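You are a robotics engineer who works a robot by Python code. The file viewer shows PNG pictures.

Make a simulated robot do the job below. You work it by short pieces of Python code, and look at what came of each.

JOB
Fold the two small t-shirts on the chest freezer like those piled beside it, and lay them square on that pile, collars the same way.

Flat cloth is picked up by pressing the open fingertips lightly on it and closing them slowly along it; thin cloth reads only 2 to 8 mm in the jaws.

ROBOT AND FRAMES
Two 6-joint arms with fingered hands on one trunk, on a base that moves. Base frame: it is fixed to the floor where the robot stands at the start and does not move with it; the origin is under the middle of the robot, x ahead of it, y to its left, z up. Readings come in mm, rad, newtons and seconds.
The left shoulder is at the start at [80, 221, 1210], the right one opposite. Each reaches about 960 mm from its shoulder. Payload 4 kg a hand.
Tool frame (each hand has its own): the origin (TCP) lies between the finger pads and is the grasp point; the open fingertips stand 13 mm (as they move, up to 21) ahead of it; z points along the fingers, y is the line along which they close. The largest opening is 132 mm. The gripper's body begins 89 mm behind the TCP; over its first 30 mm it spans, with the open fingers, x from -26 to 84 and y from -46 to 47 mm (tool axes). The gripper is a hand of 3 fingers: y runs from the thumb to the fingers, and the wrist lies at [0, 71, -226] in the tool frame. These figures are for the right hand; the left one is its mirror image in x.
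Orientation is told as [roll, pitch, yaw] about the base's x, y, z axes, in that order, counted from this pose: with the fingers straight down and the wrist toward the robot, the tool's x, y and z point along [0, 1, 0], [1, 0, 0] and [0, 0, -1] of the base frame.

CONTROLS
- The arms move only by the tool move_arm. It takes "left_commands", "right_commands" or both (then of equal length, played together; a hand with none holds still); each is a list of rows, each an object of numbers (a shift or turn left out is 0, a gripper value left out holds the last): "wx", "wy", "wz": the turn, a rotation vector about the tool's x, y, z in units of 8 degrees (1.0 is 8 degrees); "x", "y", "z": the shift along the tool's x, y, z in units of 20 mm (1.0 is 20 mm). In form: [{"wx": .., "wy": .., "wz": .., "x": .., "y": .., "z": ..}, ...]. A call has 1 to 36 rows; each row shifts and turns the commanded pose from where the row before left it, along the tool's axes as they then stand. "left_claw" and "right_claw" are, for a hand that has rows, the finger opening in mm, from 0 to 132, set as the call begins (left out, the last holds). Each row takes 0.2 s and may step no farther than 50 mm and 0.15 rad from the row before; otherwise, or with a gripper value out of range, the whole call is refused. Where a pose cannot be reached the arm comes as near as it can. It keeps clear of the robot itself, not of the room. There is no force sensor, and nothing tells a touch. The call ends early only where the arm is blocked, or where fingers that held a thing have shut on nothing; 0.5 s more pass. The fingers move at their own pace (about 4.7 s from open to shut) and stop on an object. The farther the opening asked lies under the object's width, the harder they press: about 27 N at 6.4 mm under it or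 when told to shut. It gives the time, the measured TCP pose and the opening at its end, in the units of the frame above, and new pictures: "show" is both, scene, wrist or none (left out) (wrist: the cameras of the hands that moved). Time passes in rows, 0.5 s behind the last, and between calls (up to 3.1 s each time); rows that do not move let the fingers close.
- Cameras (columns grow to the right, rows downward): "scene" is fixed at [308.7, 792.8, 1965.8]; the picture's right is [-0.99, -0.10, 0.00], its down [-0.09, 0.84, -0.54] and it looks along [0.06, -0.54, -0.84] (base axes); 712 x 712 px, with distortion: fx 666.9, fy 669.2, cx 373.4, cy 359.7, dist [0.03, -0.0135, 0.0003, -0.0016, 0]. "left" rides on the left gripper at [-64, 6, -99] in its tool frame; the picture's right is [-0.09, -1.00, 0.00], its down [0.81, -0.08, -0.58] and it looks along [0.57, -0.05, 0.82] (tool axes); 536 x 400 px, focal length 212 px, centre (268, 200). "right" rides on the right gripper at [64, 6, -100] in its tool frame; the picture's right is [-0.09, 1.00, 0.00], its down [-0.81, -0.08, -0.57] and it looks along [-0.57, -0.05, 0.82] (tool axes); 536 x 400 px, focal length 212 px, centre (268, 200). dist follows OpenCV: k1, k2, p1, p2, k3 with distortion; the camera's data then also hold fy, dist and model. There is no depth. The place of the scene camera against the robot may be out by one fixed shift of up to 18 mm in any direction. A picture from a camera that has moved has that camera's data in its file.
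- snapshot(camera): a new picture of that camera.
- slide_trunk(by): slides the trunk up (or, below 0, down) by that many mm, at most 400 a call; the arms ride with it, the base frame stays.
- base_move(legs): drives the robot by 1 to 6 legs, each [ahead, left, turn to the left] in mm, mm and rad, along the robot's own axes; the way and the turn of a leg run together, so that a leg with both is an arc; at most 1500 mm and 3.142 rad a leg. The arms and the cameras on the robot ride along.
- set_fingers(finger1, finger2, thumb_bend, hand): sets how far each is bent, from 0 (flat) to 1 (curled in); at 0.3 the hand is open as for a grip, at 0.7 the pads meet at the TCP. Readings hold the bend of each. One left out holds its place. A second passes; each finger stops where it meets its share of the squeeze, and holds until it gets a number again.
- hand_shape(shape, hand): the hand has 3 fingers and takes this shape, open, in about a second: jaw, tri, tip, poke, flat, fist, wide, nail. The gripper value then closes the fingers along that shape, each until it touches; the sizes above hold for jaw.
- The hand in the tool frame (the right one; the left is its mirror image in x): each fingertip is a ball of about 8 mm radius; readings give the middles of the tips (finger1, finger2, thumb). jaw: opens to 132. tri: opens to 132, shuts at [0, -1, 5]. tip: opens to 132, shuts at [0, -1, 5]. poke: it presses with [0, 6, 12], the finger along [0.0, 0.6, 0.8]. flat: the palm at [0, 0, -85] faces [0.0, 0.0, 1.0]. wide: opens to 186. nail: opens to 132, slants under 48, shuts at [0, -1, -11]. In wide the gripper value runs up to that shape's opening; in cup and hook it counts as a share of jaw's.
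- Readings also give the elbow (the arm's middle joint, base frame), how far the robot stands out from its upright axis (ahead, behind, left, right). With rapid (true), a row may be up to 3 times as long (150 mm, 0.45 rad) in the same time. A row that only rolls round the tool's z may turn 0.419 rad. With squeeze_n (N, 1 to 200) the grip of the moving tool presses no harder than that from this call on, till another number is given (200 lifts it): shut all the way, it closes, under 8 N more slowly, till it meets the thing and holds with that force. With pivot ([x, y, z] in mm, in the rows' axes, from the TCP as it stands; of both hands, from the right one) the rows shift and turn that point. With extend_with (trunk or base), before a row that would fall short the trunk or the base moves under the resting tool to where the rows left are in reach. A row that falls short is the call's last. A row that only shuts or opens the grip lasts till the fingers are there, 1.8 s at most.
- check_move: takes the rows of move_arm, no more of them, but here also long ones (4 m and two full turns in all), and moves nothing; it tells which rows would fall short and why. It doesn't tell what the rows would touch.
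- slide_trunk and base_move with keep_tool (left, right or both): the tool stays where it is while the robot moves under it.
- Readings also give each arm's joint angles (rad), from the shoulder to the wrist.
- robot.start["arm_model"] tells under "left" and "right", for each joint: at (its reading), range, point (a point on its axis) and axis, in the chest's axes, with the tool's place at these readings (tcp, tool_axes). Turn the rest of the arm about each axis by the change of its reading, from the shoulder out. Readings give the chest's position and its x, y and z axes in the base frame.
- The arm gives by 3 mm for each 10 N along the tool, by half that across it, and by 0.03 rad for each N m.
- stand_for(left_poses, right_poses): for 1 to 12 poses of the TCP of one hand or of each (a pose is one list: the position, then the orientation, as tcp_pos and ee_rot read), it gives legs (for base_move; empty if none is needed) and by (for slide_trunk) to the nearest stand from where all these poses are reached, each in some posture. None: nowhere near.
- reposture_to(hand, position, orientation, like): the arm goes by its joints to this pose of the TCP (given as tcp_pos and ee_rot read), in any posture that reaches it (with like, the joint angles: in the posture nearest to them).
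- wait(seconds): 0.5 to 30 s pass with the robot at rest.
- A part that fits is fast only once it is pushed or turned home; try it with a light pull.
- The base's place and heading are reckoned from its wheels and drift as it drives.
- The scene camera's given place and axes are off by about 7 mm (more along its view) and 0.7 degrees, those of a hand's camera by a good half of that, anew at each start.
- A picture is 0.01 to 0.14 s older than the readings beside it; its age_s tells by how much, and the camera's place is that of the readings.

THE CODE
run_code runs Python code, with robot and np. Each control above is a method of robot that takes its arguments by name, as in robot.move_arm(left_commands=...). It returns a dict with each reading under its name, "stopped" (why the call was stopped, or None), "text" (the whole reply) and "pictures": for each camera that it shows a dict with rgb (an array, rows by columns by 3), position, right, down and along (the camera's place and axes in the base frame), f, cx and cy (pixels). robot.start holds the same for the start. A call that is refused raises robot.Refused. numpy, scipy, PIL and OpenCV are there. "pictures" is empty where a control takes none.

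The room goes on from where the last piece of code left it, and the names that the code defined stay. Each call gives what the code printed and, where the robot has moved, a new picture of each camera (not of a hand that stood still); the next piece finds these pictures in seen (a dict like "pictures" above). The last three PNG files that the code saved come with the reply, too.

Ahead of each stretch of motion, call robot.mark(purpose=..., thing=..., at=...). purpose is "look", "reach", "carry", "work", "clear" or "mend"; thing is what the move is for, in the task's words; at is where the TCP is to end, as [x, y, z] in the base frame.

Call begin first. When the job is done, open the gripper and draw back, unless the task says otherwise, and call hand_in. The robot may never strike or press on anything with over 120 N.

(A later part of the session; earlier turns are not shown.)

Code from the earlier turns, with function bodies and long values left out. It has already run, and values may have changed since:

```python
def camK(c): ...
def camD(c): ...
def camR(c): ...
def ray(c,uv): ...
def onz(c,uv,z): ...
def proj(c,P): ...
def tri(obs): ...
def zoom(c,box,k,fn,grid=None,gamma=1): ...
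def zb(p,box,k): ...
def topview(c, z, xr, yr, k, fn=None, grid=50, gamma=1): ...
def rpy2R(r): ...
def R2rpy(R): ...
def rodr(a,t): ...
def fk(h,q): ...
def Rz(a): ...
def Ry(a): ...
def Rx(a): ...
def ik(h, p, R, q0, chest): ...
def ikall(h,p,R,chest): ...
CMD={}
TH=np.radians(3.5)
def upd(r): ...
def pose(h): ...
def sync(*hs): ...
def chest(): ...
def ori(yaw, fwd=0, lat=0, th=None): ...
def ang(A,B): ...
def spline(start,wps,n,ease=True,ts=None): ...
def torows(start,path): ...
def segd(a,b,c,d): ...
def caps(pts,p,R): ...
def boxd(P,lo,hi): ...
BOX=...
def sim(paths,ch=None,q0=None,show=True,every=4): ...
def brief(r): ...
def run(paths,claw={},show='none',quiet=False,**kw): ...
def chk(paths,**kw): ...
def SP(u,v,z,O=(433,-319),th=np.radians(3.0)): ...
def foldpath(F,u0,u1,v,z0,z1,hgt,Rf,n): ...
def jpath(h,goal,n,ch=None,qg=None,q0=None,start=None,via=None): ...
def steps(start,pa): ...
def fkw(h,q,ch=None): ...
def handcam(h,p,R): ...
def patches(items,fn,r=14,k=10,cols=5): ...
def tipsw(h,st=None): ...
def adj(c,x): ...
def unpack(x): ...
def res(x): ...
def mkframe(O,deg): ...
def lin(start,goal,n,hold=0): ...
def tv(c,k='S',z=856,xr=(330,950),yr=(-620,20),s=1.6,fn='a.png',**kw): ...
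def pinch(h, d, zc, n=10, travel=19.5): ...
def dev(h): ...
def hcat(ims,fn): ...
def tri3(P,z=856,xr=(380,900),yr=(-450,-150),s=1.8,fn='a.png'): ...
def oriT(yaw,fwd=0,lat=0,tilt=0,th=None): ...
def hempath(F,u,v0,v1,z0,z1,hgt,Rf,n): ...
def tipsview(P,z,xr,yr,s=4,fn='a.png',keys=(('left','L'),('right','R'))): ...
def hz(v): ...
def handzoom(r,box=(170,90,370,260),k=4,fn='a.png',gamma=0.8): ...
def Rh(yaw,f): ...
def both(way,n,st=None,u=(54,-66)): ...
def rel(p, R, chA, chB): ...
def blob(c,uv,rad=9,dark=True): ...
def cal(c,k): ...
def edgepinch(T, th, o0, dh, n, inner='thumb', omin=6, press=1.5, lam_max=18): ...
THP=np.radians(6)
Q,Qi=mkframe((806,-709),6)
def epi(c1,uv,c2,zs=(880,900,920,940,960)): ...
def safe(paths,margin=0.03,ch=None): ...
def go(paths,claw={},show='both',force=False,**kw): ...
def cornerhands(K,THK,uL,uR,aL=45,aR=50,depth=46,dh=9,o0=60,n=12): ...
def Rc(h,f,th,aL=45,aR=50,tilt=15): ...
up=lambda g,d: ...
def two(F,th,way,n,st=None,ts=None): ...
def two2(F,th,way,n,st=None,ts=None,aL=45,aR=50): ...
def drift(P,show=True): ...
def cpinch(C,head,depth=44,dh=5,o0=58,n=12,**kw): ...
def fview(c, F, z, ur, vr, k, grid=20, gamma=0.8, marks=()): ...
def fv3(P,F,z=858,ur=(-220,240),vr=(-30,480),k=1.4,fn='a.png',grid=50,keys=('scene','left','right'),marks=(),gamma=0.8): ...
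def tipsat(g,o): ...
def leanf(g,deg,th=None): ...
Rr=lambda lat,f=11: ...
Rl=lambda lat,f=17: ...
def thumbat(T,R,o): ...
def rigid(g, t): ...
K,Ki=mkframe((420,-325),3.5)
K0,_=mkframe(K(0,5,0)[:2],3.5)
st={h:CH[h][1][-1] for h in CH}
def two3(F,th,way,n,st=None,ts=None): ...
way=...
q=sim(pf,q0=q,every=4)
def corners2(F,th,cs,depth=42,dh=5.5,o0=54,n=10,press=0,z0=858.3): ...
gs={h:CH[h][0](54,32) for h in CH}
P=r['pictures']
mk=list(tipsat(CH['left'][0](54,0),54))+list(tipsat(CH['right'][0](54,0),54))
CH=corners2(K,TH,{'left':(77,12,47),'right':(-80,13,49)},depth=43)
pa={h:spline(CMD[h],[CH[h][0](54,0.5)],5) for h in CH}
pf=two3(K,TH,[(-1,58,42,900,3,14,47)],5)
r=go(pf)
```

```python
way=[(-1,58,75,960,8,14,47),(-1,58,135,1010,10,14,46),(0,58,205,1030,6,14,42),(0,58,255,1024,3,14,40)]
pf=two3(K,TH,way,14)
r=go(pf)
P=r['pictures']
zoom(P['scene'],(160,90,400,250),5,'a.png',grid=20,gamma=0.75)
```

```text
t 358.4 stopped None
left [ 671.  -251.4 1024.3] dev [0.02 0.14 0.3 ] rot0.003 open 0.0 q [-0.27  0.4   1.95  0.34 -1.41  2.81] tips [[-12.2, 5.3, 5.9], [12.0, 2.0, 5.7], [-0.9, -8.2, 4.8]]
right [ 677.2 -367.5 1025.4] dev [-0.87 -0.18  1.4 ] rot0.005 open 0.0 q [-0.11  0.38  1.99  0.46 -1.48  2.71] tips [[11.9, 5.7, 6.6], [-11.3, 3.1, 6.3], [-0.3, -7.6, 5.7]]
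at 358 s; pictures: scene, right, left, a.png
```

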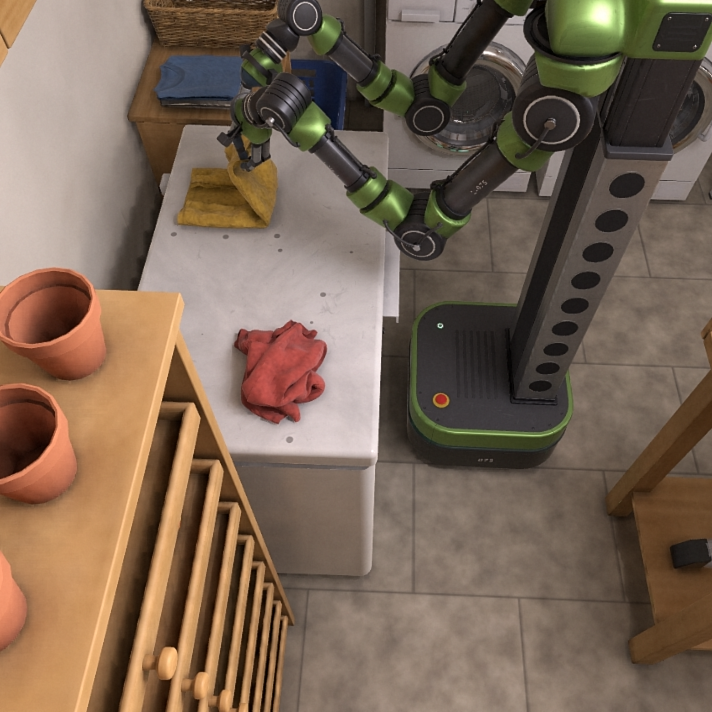

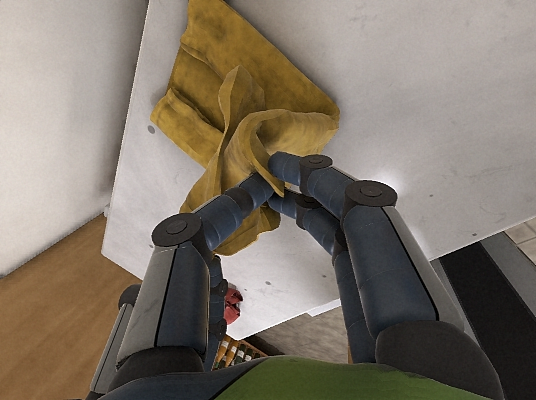

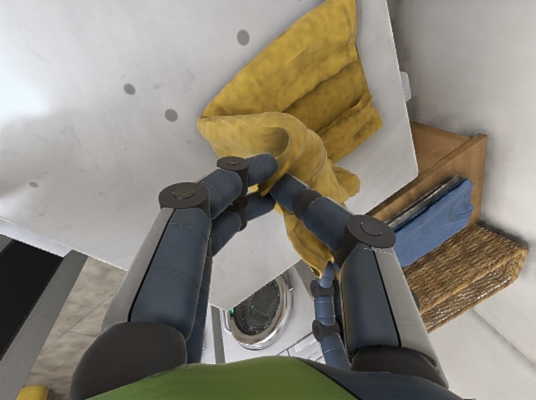

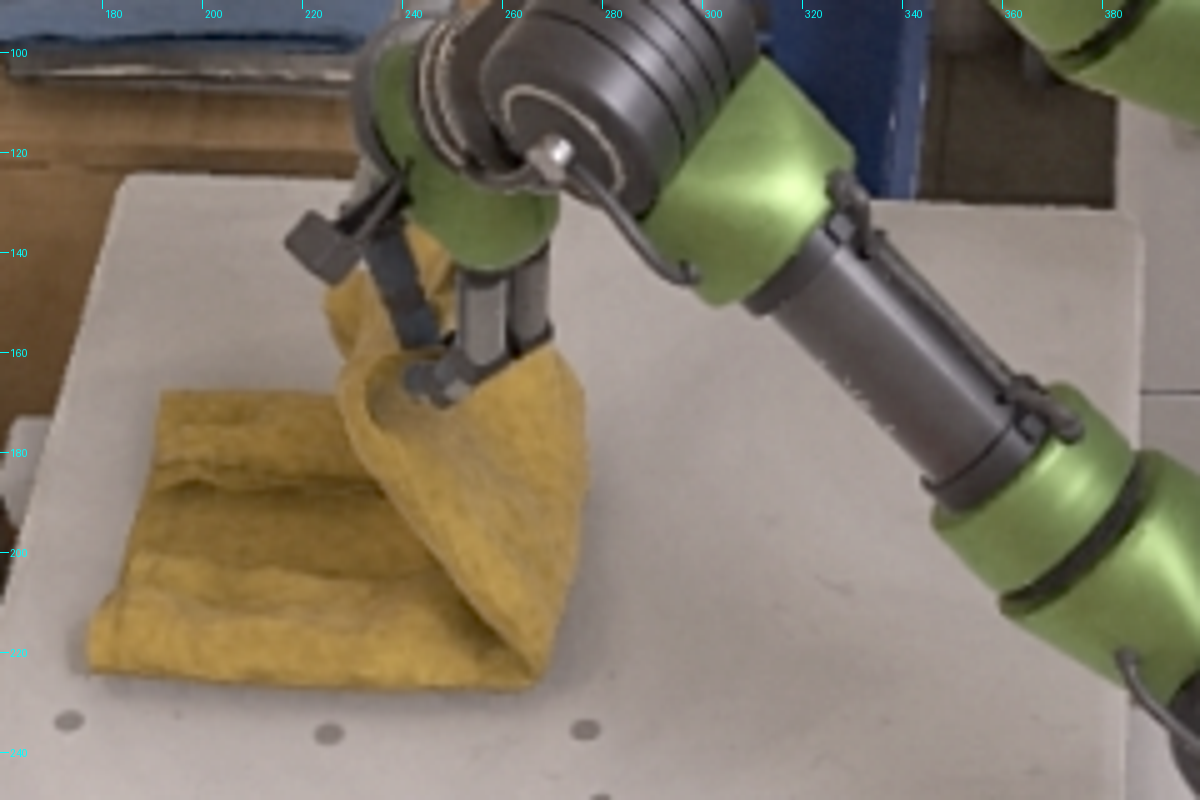

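```python
cS,cL,cR=cal(P['scene'],'S'),cal(P['left'],'L'),cal(P['right'],'R')
print(Ki(onz(cS,(267,226),856)),Ki(onz(cL,(196,122),858)),Ki(onz(cR,(339,116),858)),Ki(onz(cS,(177.5,224),856)),Ki(onz(cR,(188,0),856)))
for f in(-14,-22,-30):
    print(f);sim({h:[(K(s*58,392,895),Rc(h,f,TH,30,30,14))] for h,s in(('left',1),('right',-1))})
handzoom({'pictures':P},(130,0,430,320),2.8,'b.png',gamma=0.75)
```

```text
[ 82.32 231.22] [ 80.29 223.82] [-81.87 229.37] [ 88.16 432.27] [-67.82 432.93]
-14
 0 | l [ 808 -243  895] q[-0.22  0.8   0.9   0.33 -1.04  2.83] e0 dq1.05 freezer106 | r [ 815 -359  895] q[-0.1   0.76  0.98  0.4  -1.12  2.72] e0 dq1.01 freezer106  self47 
-22
 0 | l [ 808 -243  895] q[-0.21  0.96  0.62  0.36 -1.05  2.82] e0 dq1.33 freezer105 | r [ 815 -359  895] q[-0.1   0.9   0.74  0.41 -1.15  2.73] e0 dq1.25 freezer105  self47 
-30
 0 | l [ 808 -243  895] q[-0.2   1.16  0.21  0.41 -0.96  2.77] e9 dq1.74 freezer101 | r [ 815 -359  895] q[-0.1   1.16  0.21  0.45 -1.03  2.67] e3 dq1.78 freezer101  self47 !!
at 358 s; pictures: b.png
```

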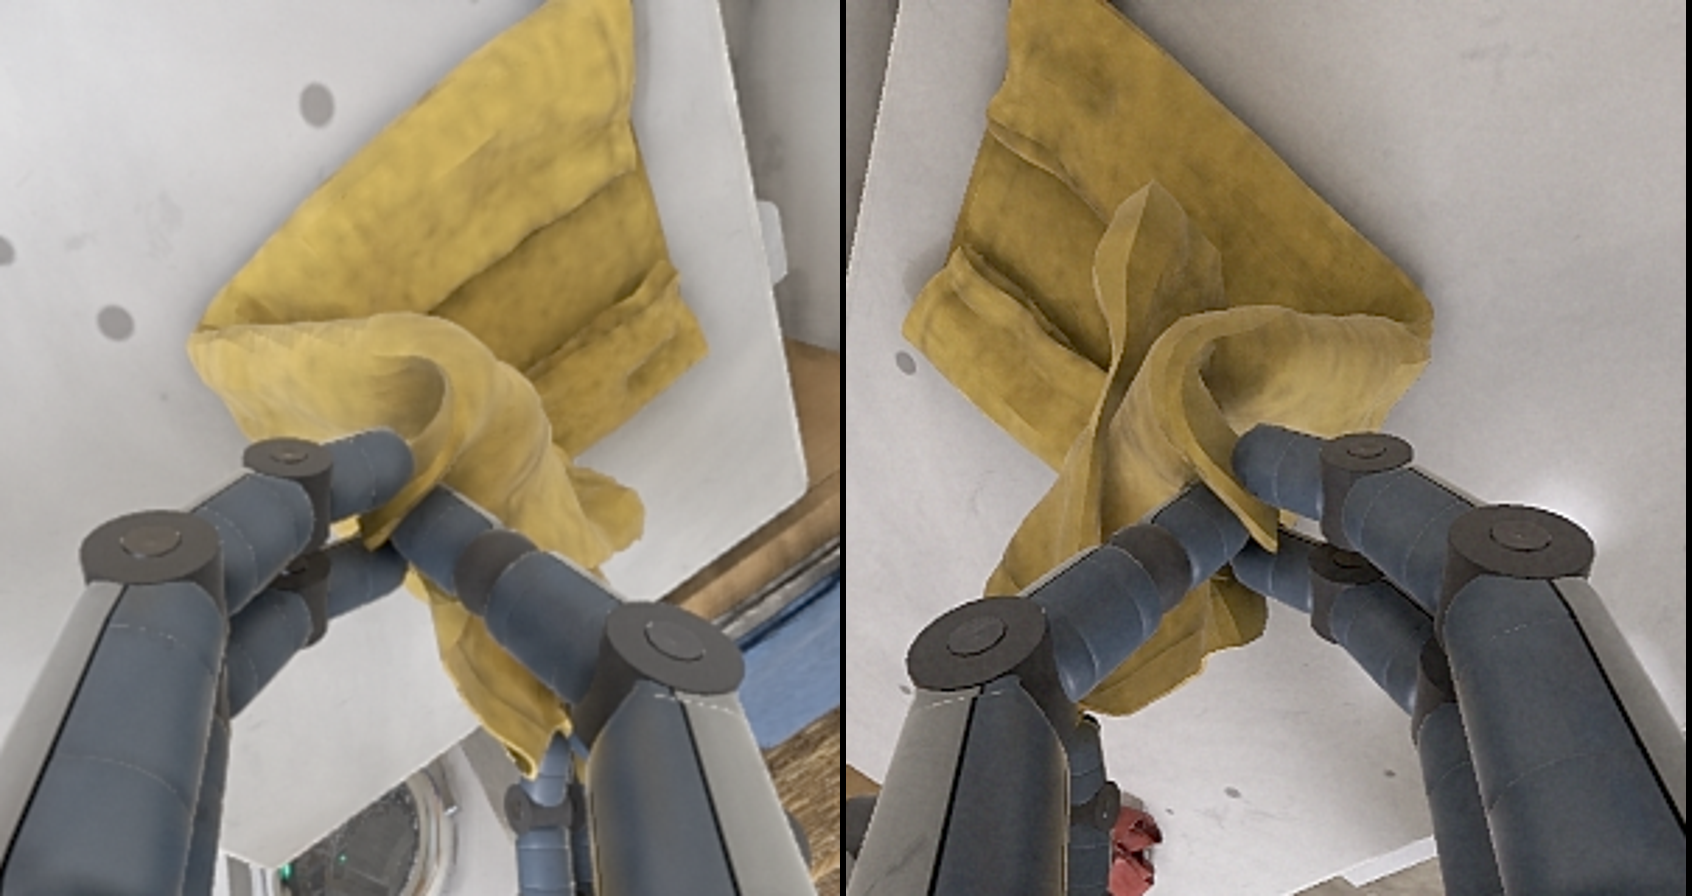

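```python
way=[(0,58,300,995,-6,14,36),(0,58,338,950,-16,14,32),(0,58,358,908,-22,14,30)]
pf=two3(K,TH,way,10)
sim(pf,every=9)
r=go(pf)
P=r['pictures']
zoom(P['scene'],(140,110,320,250),6,'a.png',grid=20,gamma=0.75)
handzoom(r,(100,40,440,360),2.6,'b.png',gamma=0.75)
```

```text
0 | l [ 680 -251 1019] q[-0.26  0.43  1.88  0.34 -1.41  2.82] e0 dq0.07 freezer108 | r [ 687 -367 1019] q[-0.11  0.4   1.93  0.46 -1.47  2.72] e0 dq0.06 freezer105  self51 
 9 | l [ 774 -245  908] q[-0.22  0.8   0.97  0.33 -1.22  2.9 ] e0 dq0.07 freezer118 | r [ 781 -361  908] q[-0.1   0.76  1.04  0.38 -1.3   2.8 ] e0 dq0.07 freezer118  self47 
t 361.4 stopped None
left [ 774.5 -245.8  908.7] dev [ 0.71 -0.55  0.7 ] rot0.008 open 0.0 q [-0.21  0.79  1.    0.33 -1.24  2.91] tips [[-12.2, 5.3, 5.9], [11.9, 2.2, 4.6], [-0.9, -8.2, 4.8]]
right [ 780.4 -361.2  909.2] dev [-0.47 -0.16  1.2 ] rot0.004 open 0.0 q [-0.11  0.75  1.07  0.38 -1.31  2.81] tips [[11.9, 5.7, 6.6], [-11.3, 3.1, 6.3], [-0.3, -7.6, 5.7]]
at 361 s; pictures: scene, right, left, a.png, b.png
```

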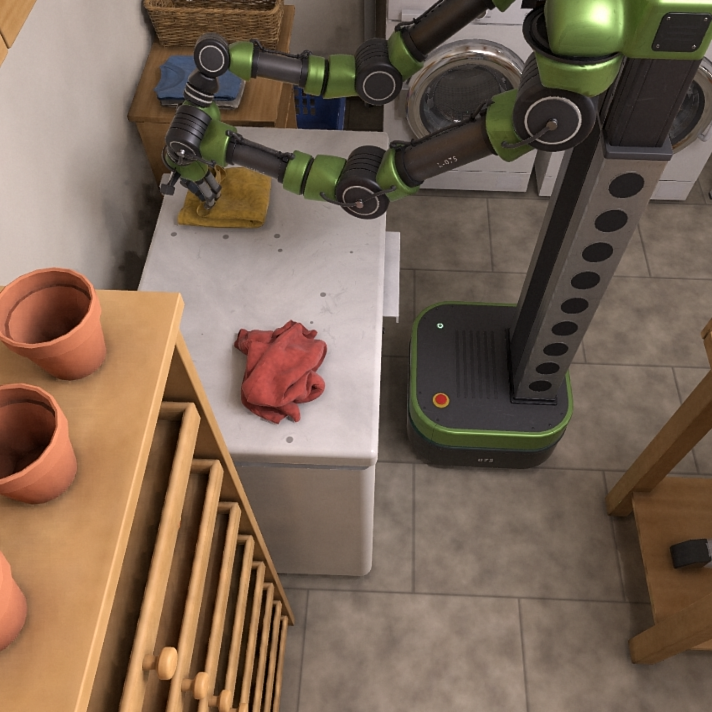

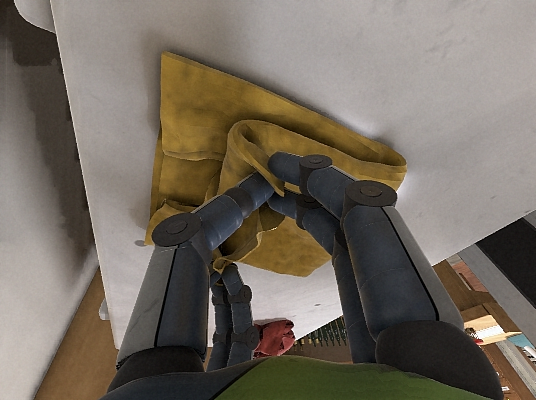

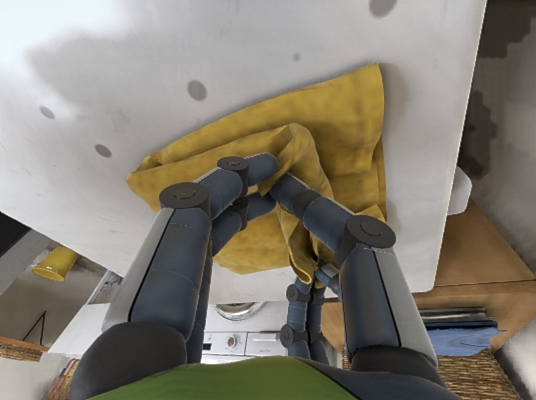

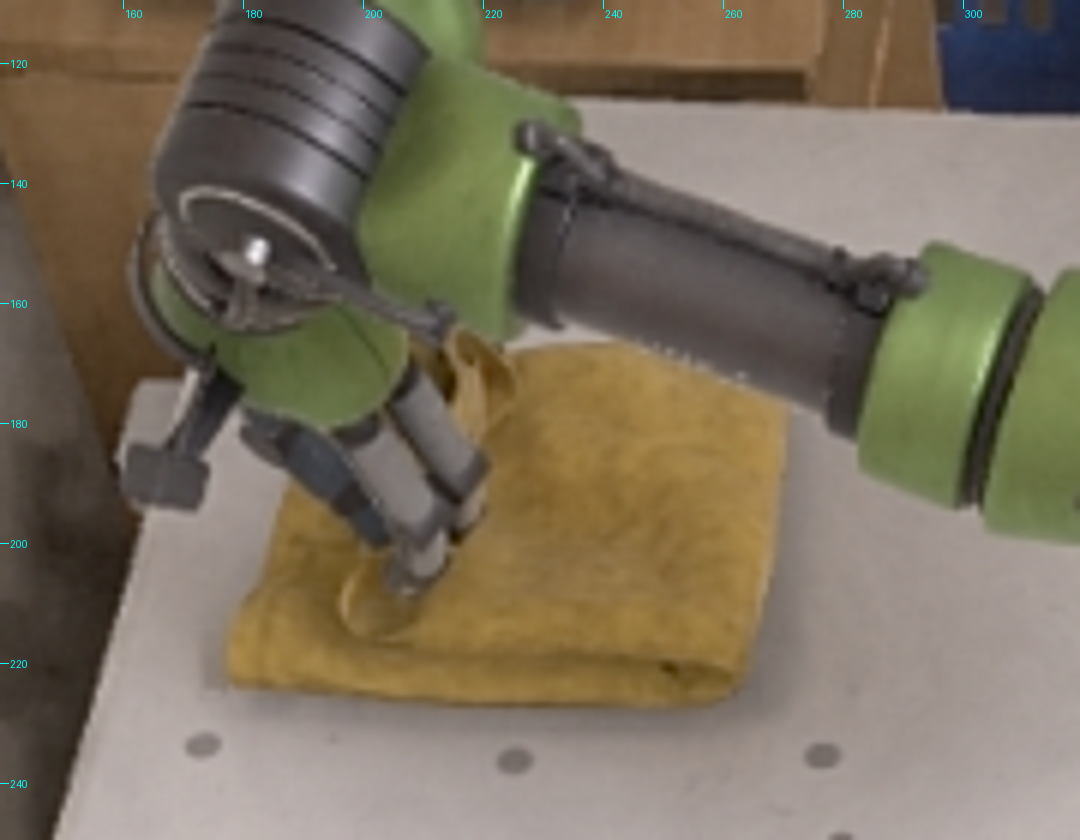

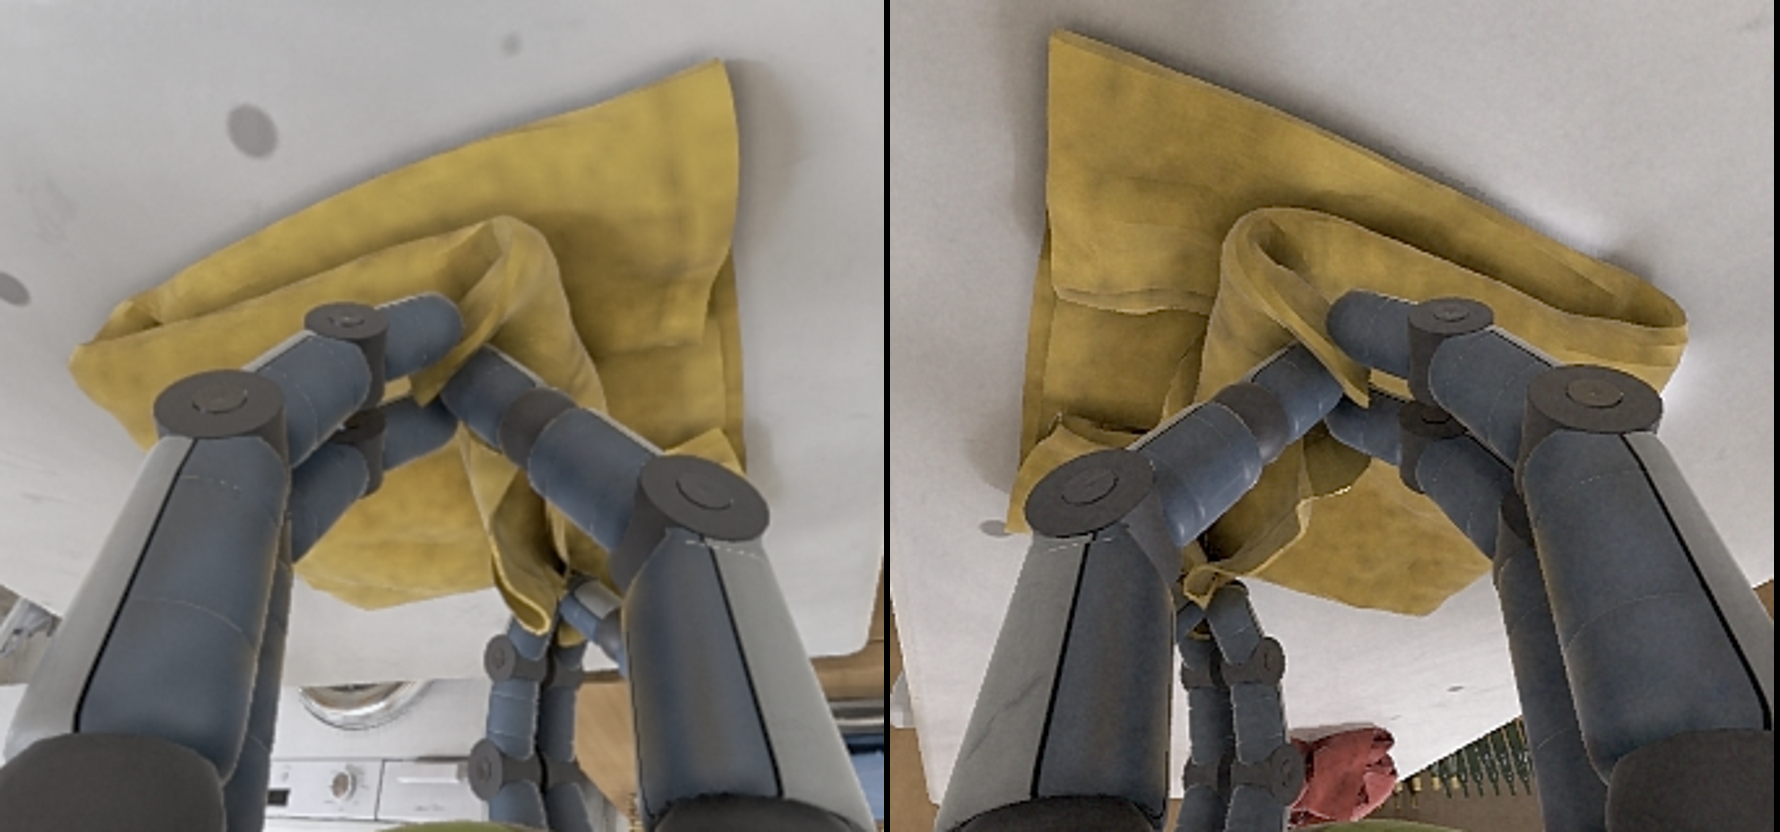

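```python
p1=two3(K,TH,[(0,58,370,903,-20,12,30)],3)
r=go(p1,show='none',quiet=True)
p2=two3(K,TH,[(0,58,374,903,-13,7,30),(0,57,392,901,-6,4,30),(0,56,418,897,1,2,30)],10,ts=[0.45,0.72,1])
sim(p2,every=9)
r=go(p2,claw={'left':32,'right':32})
P=r['pictures']
zoom(P['scene'],(140,110,320,250),6,'a.png',grid=20,gamma=0.75)
handzoom(r,(100,40,440,360),2.6,'b.png',gamma=0.75)
```

```text
0 | l [ 786 -244  903] q[-0.22  0.83  0.89  0.31 -1.18  2.88] e0 dq0.02 freezer113 | r [ 793 -360  903] q[-0.11  0.79  0.97  0.37 -1.25  2.78] e0 dq0.01 freezer113  self42 
 9 | l [ 834 -244  897] q[-0.25  0.86  0.8   0.22 -0.94  2.8 ] e0 dq0.03 freezer109 | r [ 841 -355  897] q[-0.14  0.8   0.91  0.3  -1.02  2.69] e0 dq0.03 freezer109  self20 
t 367.3 stopped None
left [ 834.2 -244.   897.8] dev [ 0.4  -0.41  0.8 ] rot0.004 open 33.7 q [-0.25  0.85  0.83  0.22 -0.96  2.81] tips [[-12.0, 23.6, 5.0], [12.3, 24.2, 4.8], [0.5, -24.3, 4.4]]
right [ 840.1 -355.9  898.2] dev [-0.54 -0.52  1.2 ] rot0.002 open 33.7 q [-0.14  0.8   0.94  0.29 -1.04  2.69] tips [[12.0, 23.7, 5.7], [-12.3, 24.2, 5.3], [-0.1, -25.1, 3.7]]
at 367 s; pictures: scene, right, left, a.png, b.png
```

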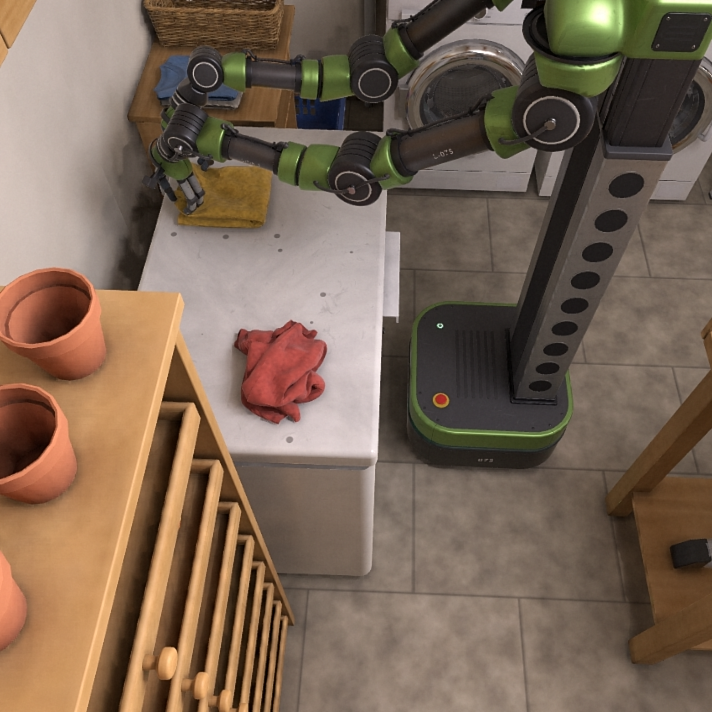

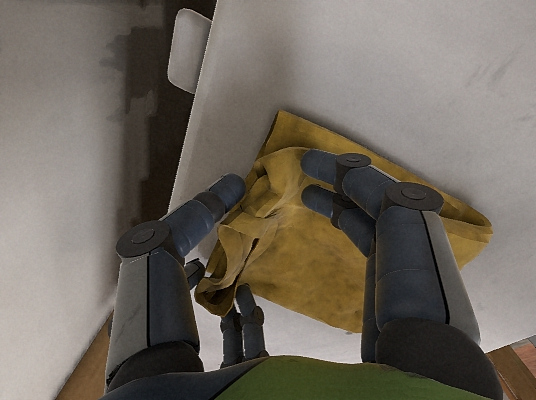

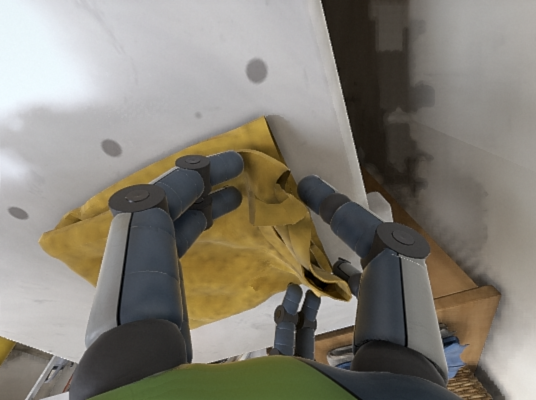

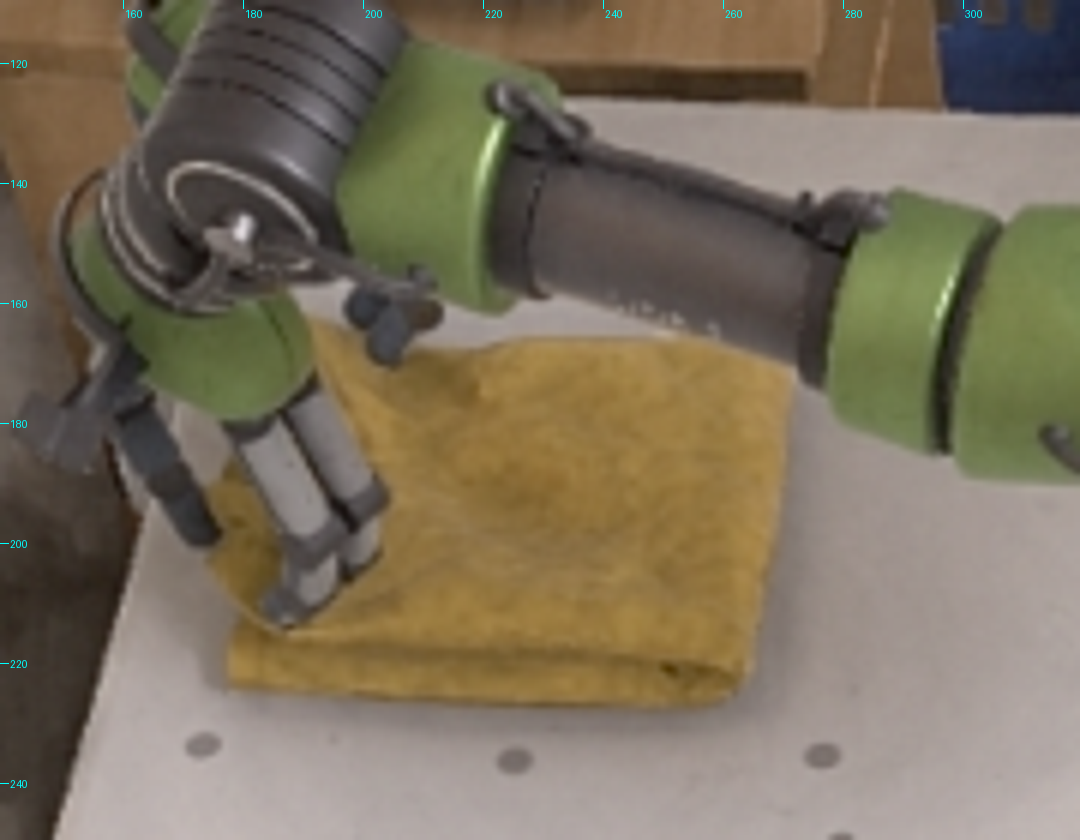

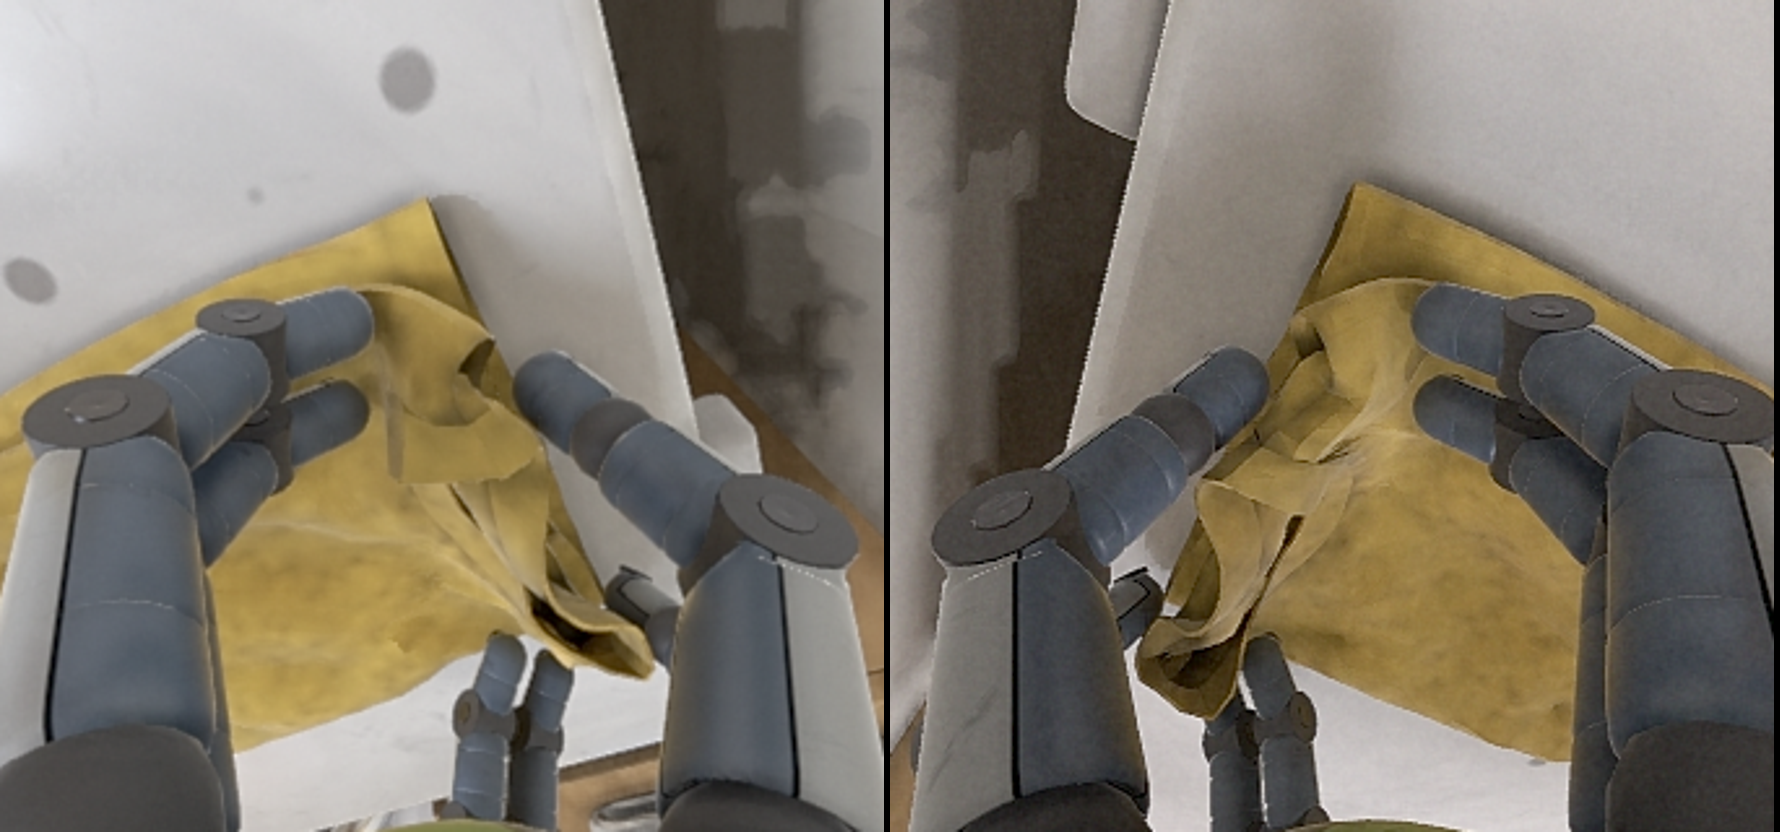

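```python
p3=two3(K,TH,[(0,56,440,903,6,5,31),(0,56,462,898,10,6,32),(0,56,474,884,12,7,32),(0,56,475,872,12,7,32)],11,ts=[0.35,0.62,0.84,1])
st={h:p3[h][-1] for h in p3}
p4=two3(K,TH,[(0,60,470,895,12,7,34),(0,110,420,955,10,6,55)],8,st=st,ts=[0.3,1])
pc={h:p3[h]+[p3[h][-1]]+p4[h] for h in p3}
sim(pc,every=4)
for h in pc: print([np.r_[Ki(t),t[2]].round() for t in tipsat(st[h],32)])
print(safe(pc))
```

```text
0 | l [ 837 -243  899] q[-0.25  0.85  0.82  0.23 -0.93  2.8 ] e0 dq0.03 freezer111 | r [ 844 -355  899] q[-0.14  0.79  0.92  0.3  -1.01  2.68] e0 dq0.03 freezer111  self21 
 4 | l [ 863 -242  902] q[-0.24  0.83  0.82  0.28 -0.79  2.7 ] e0 dq0.05 freezer112 | r [ 870 -354  902] q[-0.13  0.78  0.92  0.37 -0.87  2.58] e0 dq0.05 freezer112  self27 
 8 | l [ 890 -240  882] q[-0.23  0.88  0.64  0.39 -0.57  2.54] e0 dq0.04 freezer88 | r [ 897 -352  882] q[-0.12  0.81  0.77  0.5  -0.67  2.41] e0 dq0.03 freezer88  self30 
12 | l [ 890 -240  878] q[-0.23  0.88  0.62  0.42 -0.56  2.51] e0 dq0.04 freezer85 | r [ 897 -352  878] q[-0.12  0.82  0.75  0.52 -0.66  2.38] e0 dq0.03 freezer85  self31 
16 | l [ 866 -220  925] q[-0.17  0.8   0.92  0.52 -0.9   2.33] e0 dq0.12 freezer132 | r [ 876 -375  925] q[-0.06  0.77  0.98  0.6  -0.99  2.23] e0 dq0.12 freezer132  self77 
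19 | l [ 833 -190  955] q[-0.11  0.75  1.13  0.6  -1.19  2.21] e0 dq0.07 freezer164 | r [ 846 -409  955] q[ 0.    0.74  1.15  0.67 -1.26  2.12] e0 dq0.07 freezer164  self143 
[array([ 58., 451., 859.]), array([ 78., 464., 862.]), array([ 43., 496., 875.])]
[array([-78., 464., 862.]), array([-58., 451., 859.]), array([-43., 496., 875.])]
True
at 367 s; pictures: none, as the robot has not moved
```

```python
p3=two3(K,TH,[(0,56,440,903,6,5,31),(0,56,461,898,10,5,32),(0,56,472,886,11,5,32),(0,56,473,874.5,11,5,32)],11,ts=[0.35,0.62,0.84,1])
st={h:p3[h][-1] for h in p3}
p4=two3(K,TH,[(0,60,470,897,12,6,34),(0,110,420,955,10,6,55)],8,st=st,ts=[0.3,1])
pc={h:p3[h]+[p3[h][-1]]+p4[h] for h in p3}
r=go(pc)
P=r['pictures']
zoom(P['scene'],(140,110,320,250),6,'b.png',grid=20,gamma=0.75)
fv3(P,K,z=872,ur=(-130,130),vr=(190,500),k=2.4,grid=20)
```

```text
t 371.8 stopped None
left [ 833.  -189.9  955.5] dev [ 0.5  -0.34  0.5 ] rot0.005 open 33.7 q [-0.11  0.74  1.16  0.6  -1.19  2.22] tips [[-12.0, 23.6, 5.0], [12.3, 24.2, 4.8], [0.5, -24.3, 4.4]]
right [ 845.6 -409.1  956.3] dev [-0.33  0.05  1.3 ] rot0.002 open 33.7 q [ 0.    0.73  1.17  0.67 -1.27  2.12] tips [[12.0, 23.7, 5.7], [-12.3, 24.2, 5.3], [-0.1, -25.1, 3.7]]
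at 372 s; pictures: scene, right, left, b.png, a.png
```

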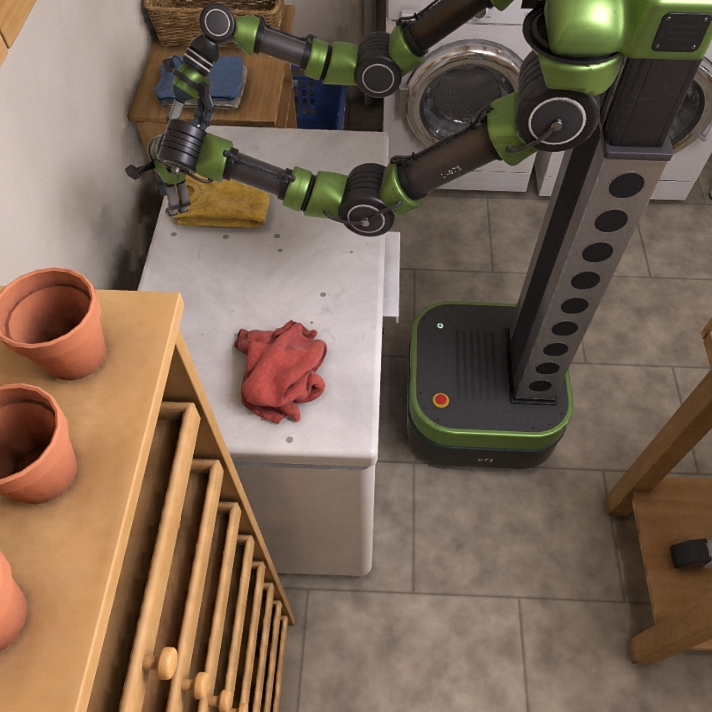

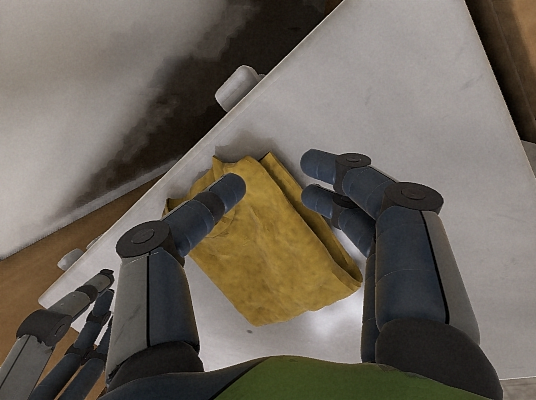

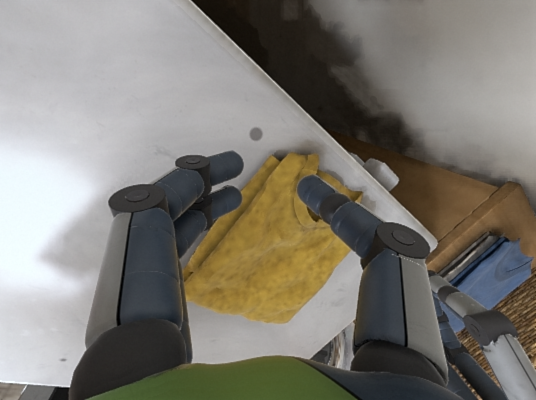

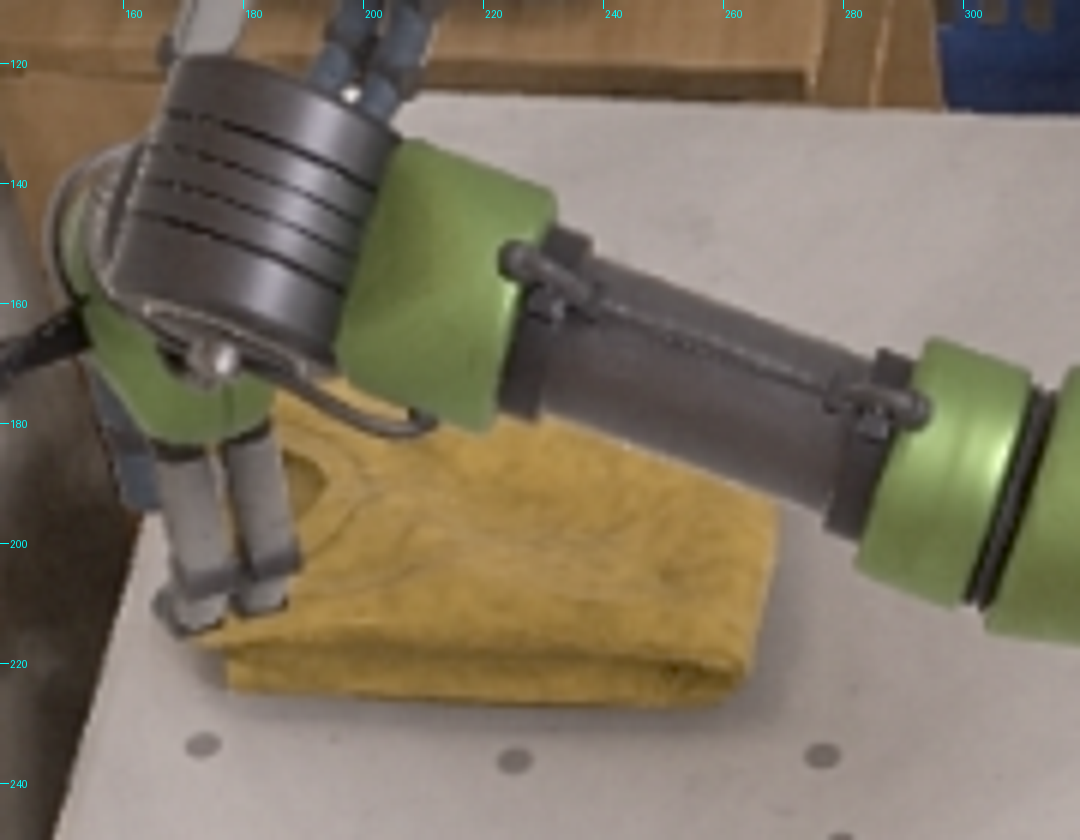

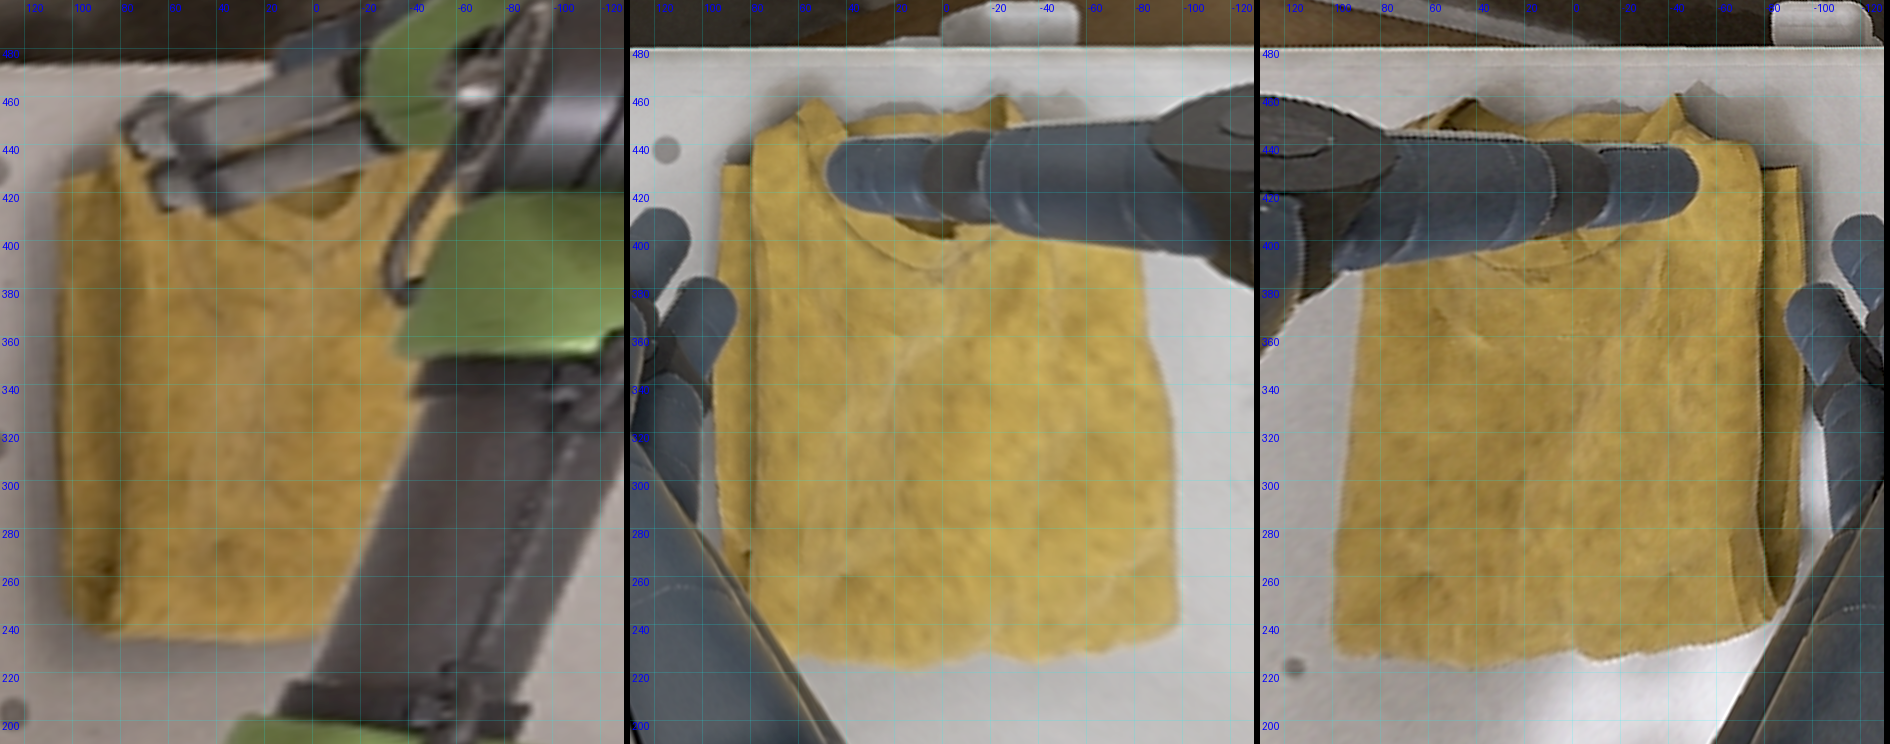

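```python
def sidehands(F,th,v,uL,uR,dh=11,o0=48,n=10,f=6,z0=858.3,press=0):
    out={}
    for h,u,sg in(('left',uL,1),('right',uR,-1)):
        at,pin=edgepinch(F(u,v,z0+dh),th-sg*np.pi/2,o0,dh,n,omin=9,press=press)
        out[h]=((lambda at:(lambda o,dz:leanf(at(o,dz),f,th)))(at),[leanf(g,f,th) for g in pin])
    return out
SH=sidehands(K,TH,366,51,-50,f=5,z0=859)
for h in SH: print(h,[np.r_[Ki(t),t[2]].round() for t in tipsat(SH[h][0](48,0),48)],Ki(SH[h][1][-1][0]),SH[h][1][-1][0][2])
gs={h:SH[h][0](48,42) for h in SH}
pa={h:spline(CMD[h],[gs[h]],9) for h in SH}
q=sim(pa,every=8);q=sim({h:SH[h][1] for h in SH},q0=q,every=9)
def sideR(h,f,lam,th): return leanf((np.zeros(3),ori(180,lam,0,th-(1 if h=='left' else -1)*np.pi/2)),f,th)[1]
print(ang(sideR('left',5,18,TH),SH['left'][1][-1][1]),list(BOX))
for bx,cz in((105,1340),(105,1300),(110,1280)):
  for f in(8,14):
    print(bx,cz,f);sim({h:[(Q(s*61,127,903),sideR(h,f,18,THP))] for h,s in(('left',1),('right',-1))},ch=(bx+2,-757,cz,0.08),q0=q)
```

```text
left [array([114., 355., 857.]), array([114., 379., 859.]), array([ 51., 366., 870.])] [ 64.69 366.  ] 870.0723220931949
right [array([-113.,  379.,  859.]), array([-113.,  355.,  857.]), array([-50., 366., 870.])] [-63.69 366.  ] 870.0723220931949
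 0 | l [ 829 -192  952] q[-0.11  0.75  1.12  0.63 -1.21  2.17] e0 dq0.05 freezer161 | r [ 842 -407  952] q[ 0.01  0.74  1.14  0.69 -1.29  2.08] e0 dq0.04 freezer161  self141 
 8 | l [ 780 -219  911] q[-0.1   0.79  0.93  0.85 -1.54  1.69] e0 dq0.03 freezer121 | r [ 790 -385  911] q[ 0.01  0.78  0.95  0.87 -1.63  1.62] e0 dq0.03 freezer121  self103 
 0 | l [ 781 -226  869] q[-0.1   0.8   0.78  0.92 -1.45  1.57] e0 dq0.15 freezer78 | r [ 790 -378  869] q[ 0.01  0.79  0.8   0.92 -1.54  1.51] e0 dq0.15 freezer78  self94 
 9 | l [ 781 -238  870] q[-0.09  0.81  0.73  1.01 -1.44  1.52] e0 dq0.00 freezer76 | r [ 789 -366  870] q[ 0.02  0.8   0.75  1.01 -1.54  1.47] e0 dq0.00 freezer76  self79 
0.0 ['freezer', 'rack', 'basket', 'wall', 'table']
105 1340 8
 0 | l [ 926 -635  903] q[-0.05  1.13  0.21  1.06 -1.23  1.25] e27 dq0.52 table79 | r [ 939 -756  903] q[-0.04  1.13  0.21  1.05 -1.26  1.22] e33 dq0.53 basket14  self73 !!
105 1340 14
 0 | l [ 926 -635  903] q[-0.05  1.12  0.21  1.08 -1.21  1.16] e16 dq0.52 table77 | r [ 939 -756  903] q[-0.03  1.12  0.21  1.07 -1.24  1.13] e22 dq0.53 basket12  self73 !!
105 1300 8
 0 | l [ 926 -635  903] q[-0.04  1.18  0.21  1.04 -1.28  1.31] e19 dq0.52 table79 | r [ 939 -756  903] q[-0.03  1.18  0.21  1.04 -1.32  1.27] e25 dq0.53 basket13  self73 !!
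105 1300 14
 0 | l [ 926 -635  903] q[-0.04  1.17  0.21  1.06 -1.27  1.23] e7 dq0.52 table77 | r [ 939 -756  903] q[-0.03  1.17  0.21  1.05 -1.3   1.19] e13 dq0.53 basket11  self73 !!
110 1280 8
 0 | l [ 926 -635  903] q[-0.04  1.21  0.21  1.04 -1.32  1.34] e12 dq0.52 table79 | r [ 939 -756  903] q[-0.03  1.21  0.21  1.03 -1.35  1.3 ] e18 dq0.53 basket13  self73 !!
110 1280 14
 0 | l [ 926 -635  903] q[-0.04  1.16  0.3   1.04 -1.33  1.3 ] e0 dq0.43 table77 | r [ 939 -756  903] q[-0.03  1.2   0.21  1.05 -1.34  1.22] e6 dq0.53 basket10  self73 !!
at 372 s; pictures: none, as the robot has not moved
```

```python
print(BOX)
for z in(250,350,450): print(z,onz(cS,(347,80),z),onz(cS,(346,125),z))
q0=q
for bx,by,cz in((120,-757,1280),(120,-757,1250),(125,-770,1250)):
  for f,lam in((12,10),(16,10),(16,14)):
    print(bx,by,cz,f,lam,end='');sim({h:[(Q(s*62,127,903),sideR(h,f,lam,THP))] for h,s in(('left',1),('right',-1))},ch=(bx+2,by,cz,0.09),q0=q0)
```

```text
{'freezer': (array([ 358, -585,    0]), array([890, 320, 850])), 'rack': (array([560, 350,   0]), array([1000, 1200, 1650])), 'basket': (array([  655, -1250,     0]), array([1040, -885,  980])), 'wall': (array([ 1060, -2000,     0]), array([1200, 2000, 2500])), 'table': (array([  655, -1250,     0]), array([1040, -610,  880]))}
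250 [  656.37 -1627.62   250.  ] [  625.01 -1349.43   250.  ]
350 [  636.   -1486.49   350.  ] [  606.46 -1224.45   350.  ]
450 [  615.62 -1345.36   450.  ] [  587.91 -1099.47   450.  ]
120 -757 1280 12 10 0 | l [ 926 -634  903] q[-0.09  1.08  0.51  0.87 -1.37  1.49] e0 dq0.27 table81 | r [ 939 -757  903] q[-0.06  1.12  0.43  0.88 -1.4   1.42] e0 dq0.32 basket27  self61 
120 -757 1280 16 10 0 | l [ 926 -634  903] q[-0.09  0.99  0.69  0.86 -1.38  1.51] e0 dq0.18 table79 | r [ 939 -757  903] q[-0.06  1.01  0.65  0.87 -1.42  1.45] e0 dq0.20 basket25  self61 
120 -757 1280 16 14 0 | l [ 926 -634  903] q[-0.07  0.99  0.66  0.94 -1.39  1.46] e0 dq0.18 table78 | r [ 939 -757  903] q[-0.03  1.02  0.6   0.95 -1.42  1.4 ] e0 dq0.22 basket17  self68 
120 -757 1250 12 10 0 | l [ 926 -634  903] q[-0.09  1.07  0.61  0.86 -1.43  1.57] e0 dq0.27 table81 | r [ 939 -757  903] q[-0.06  1.1   0.56  0.87 -1.47  1.51] e0 dq0.30 basket27  self61 
120 -757 1250 16 10 0 | l [ 926 -634  903] q[-0.09  0.99  0.77  0.85 -1.43  1.57] e0 dq0.18 table79 | r [ 939 -757  903] q[-0.06  1.01  0.73  0.87 -1.47  1.52] e0 dq0.21 basket25  self61 
120 -757 1250 16 14 0 | l [ 926 -634  903] q[-0.07  0.99  0.74  0.93 -1.44  1.53] e0 dq0.18 table78 | r [ 939 -757  903] q[-0.03  1.02  0.69  0.94 -1.47  1.47] e0 dq0.21 basket17  self68 
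125 -770 1250 12 10 0 | l [ 926 -634  903] q[-0.07  1.04  0.67  0.86 -1.47  1.58] e0 dq0.23 table81 | r [ 939 -757  903] q[-0.07  1.08  0.61  0.86 -1.46  1.54] e0 dq0.28 basket27  self61 
125 -770 1250 16 10 0 | l [ 926 -634  903] q[-0.07  0.97  0.81  0.85 -1.46  1.58] e0 dq0.16 table79 | r [ 939 -757  903] q[-0.08  0.99  0.76  0.86 -1.47  1.54] e0 dq0.19 basket25  self61 
125 -770 1250 16 14 0 | l [ 926 -634  903] q[-0.05  0.97  0.79  0.93 -1.47  1.53] e0 dq0.16 table78 | r [ 939 -757  903] q[-0.05  1.    0.73  0.94 -1.47  1.5 ] e0 dq0.20 basket17  self68
at 372 s; pictures: none, as the robot has not moved
```

```python
robot.mark(purpose='reach',thing='side edges of the folded yellow t-shirt',at=[float(x) for x in SH['left'][0](48,0)[0]])
r=go(pa,claw={'left':48,'right':48})
P=r['pictures']
mk=list(tipsat(SH['left'][0](48,0),48))+list(tipsat(SH['right'][0](48,0),48))
fv3(P,K,z=876,ur=(-130,130),vr=(200,490),k=3,grid=20,keys=('left','right'),marks=mk)
```

```text
t 374.2 stopped None
left [ 780.6 -220.   911.7] dev [ 0.4  -0.95  0.96] rot0.009 open 48.8 q [-0.1   0.79  0.96  0.86 -1.54  1.7 ] tips [[-11.8, 31.9, 4.7], [12.4, 32.2, 4.9], [0.1, -33.5, 4.7]]
right [ 790.2 -385.5  911.9] dev [-0.17 -0.24  1.16] rot0.004 open 48.8 q [ 0.01  0.78  0.97  0.87 -1.64  1.63] tips [[11.6, 32.1, 5.0], [-11.7, 31.8, 5.3], [-0.3, -33.1, 4.1]]
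at 374 s; pictures: scene, right, left, a.png
```

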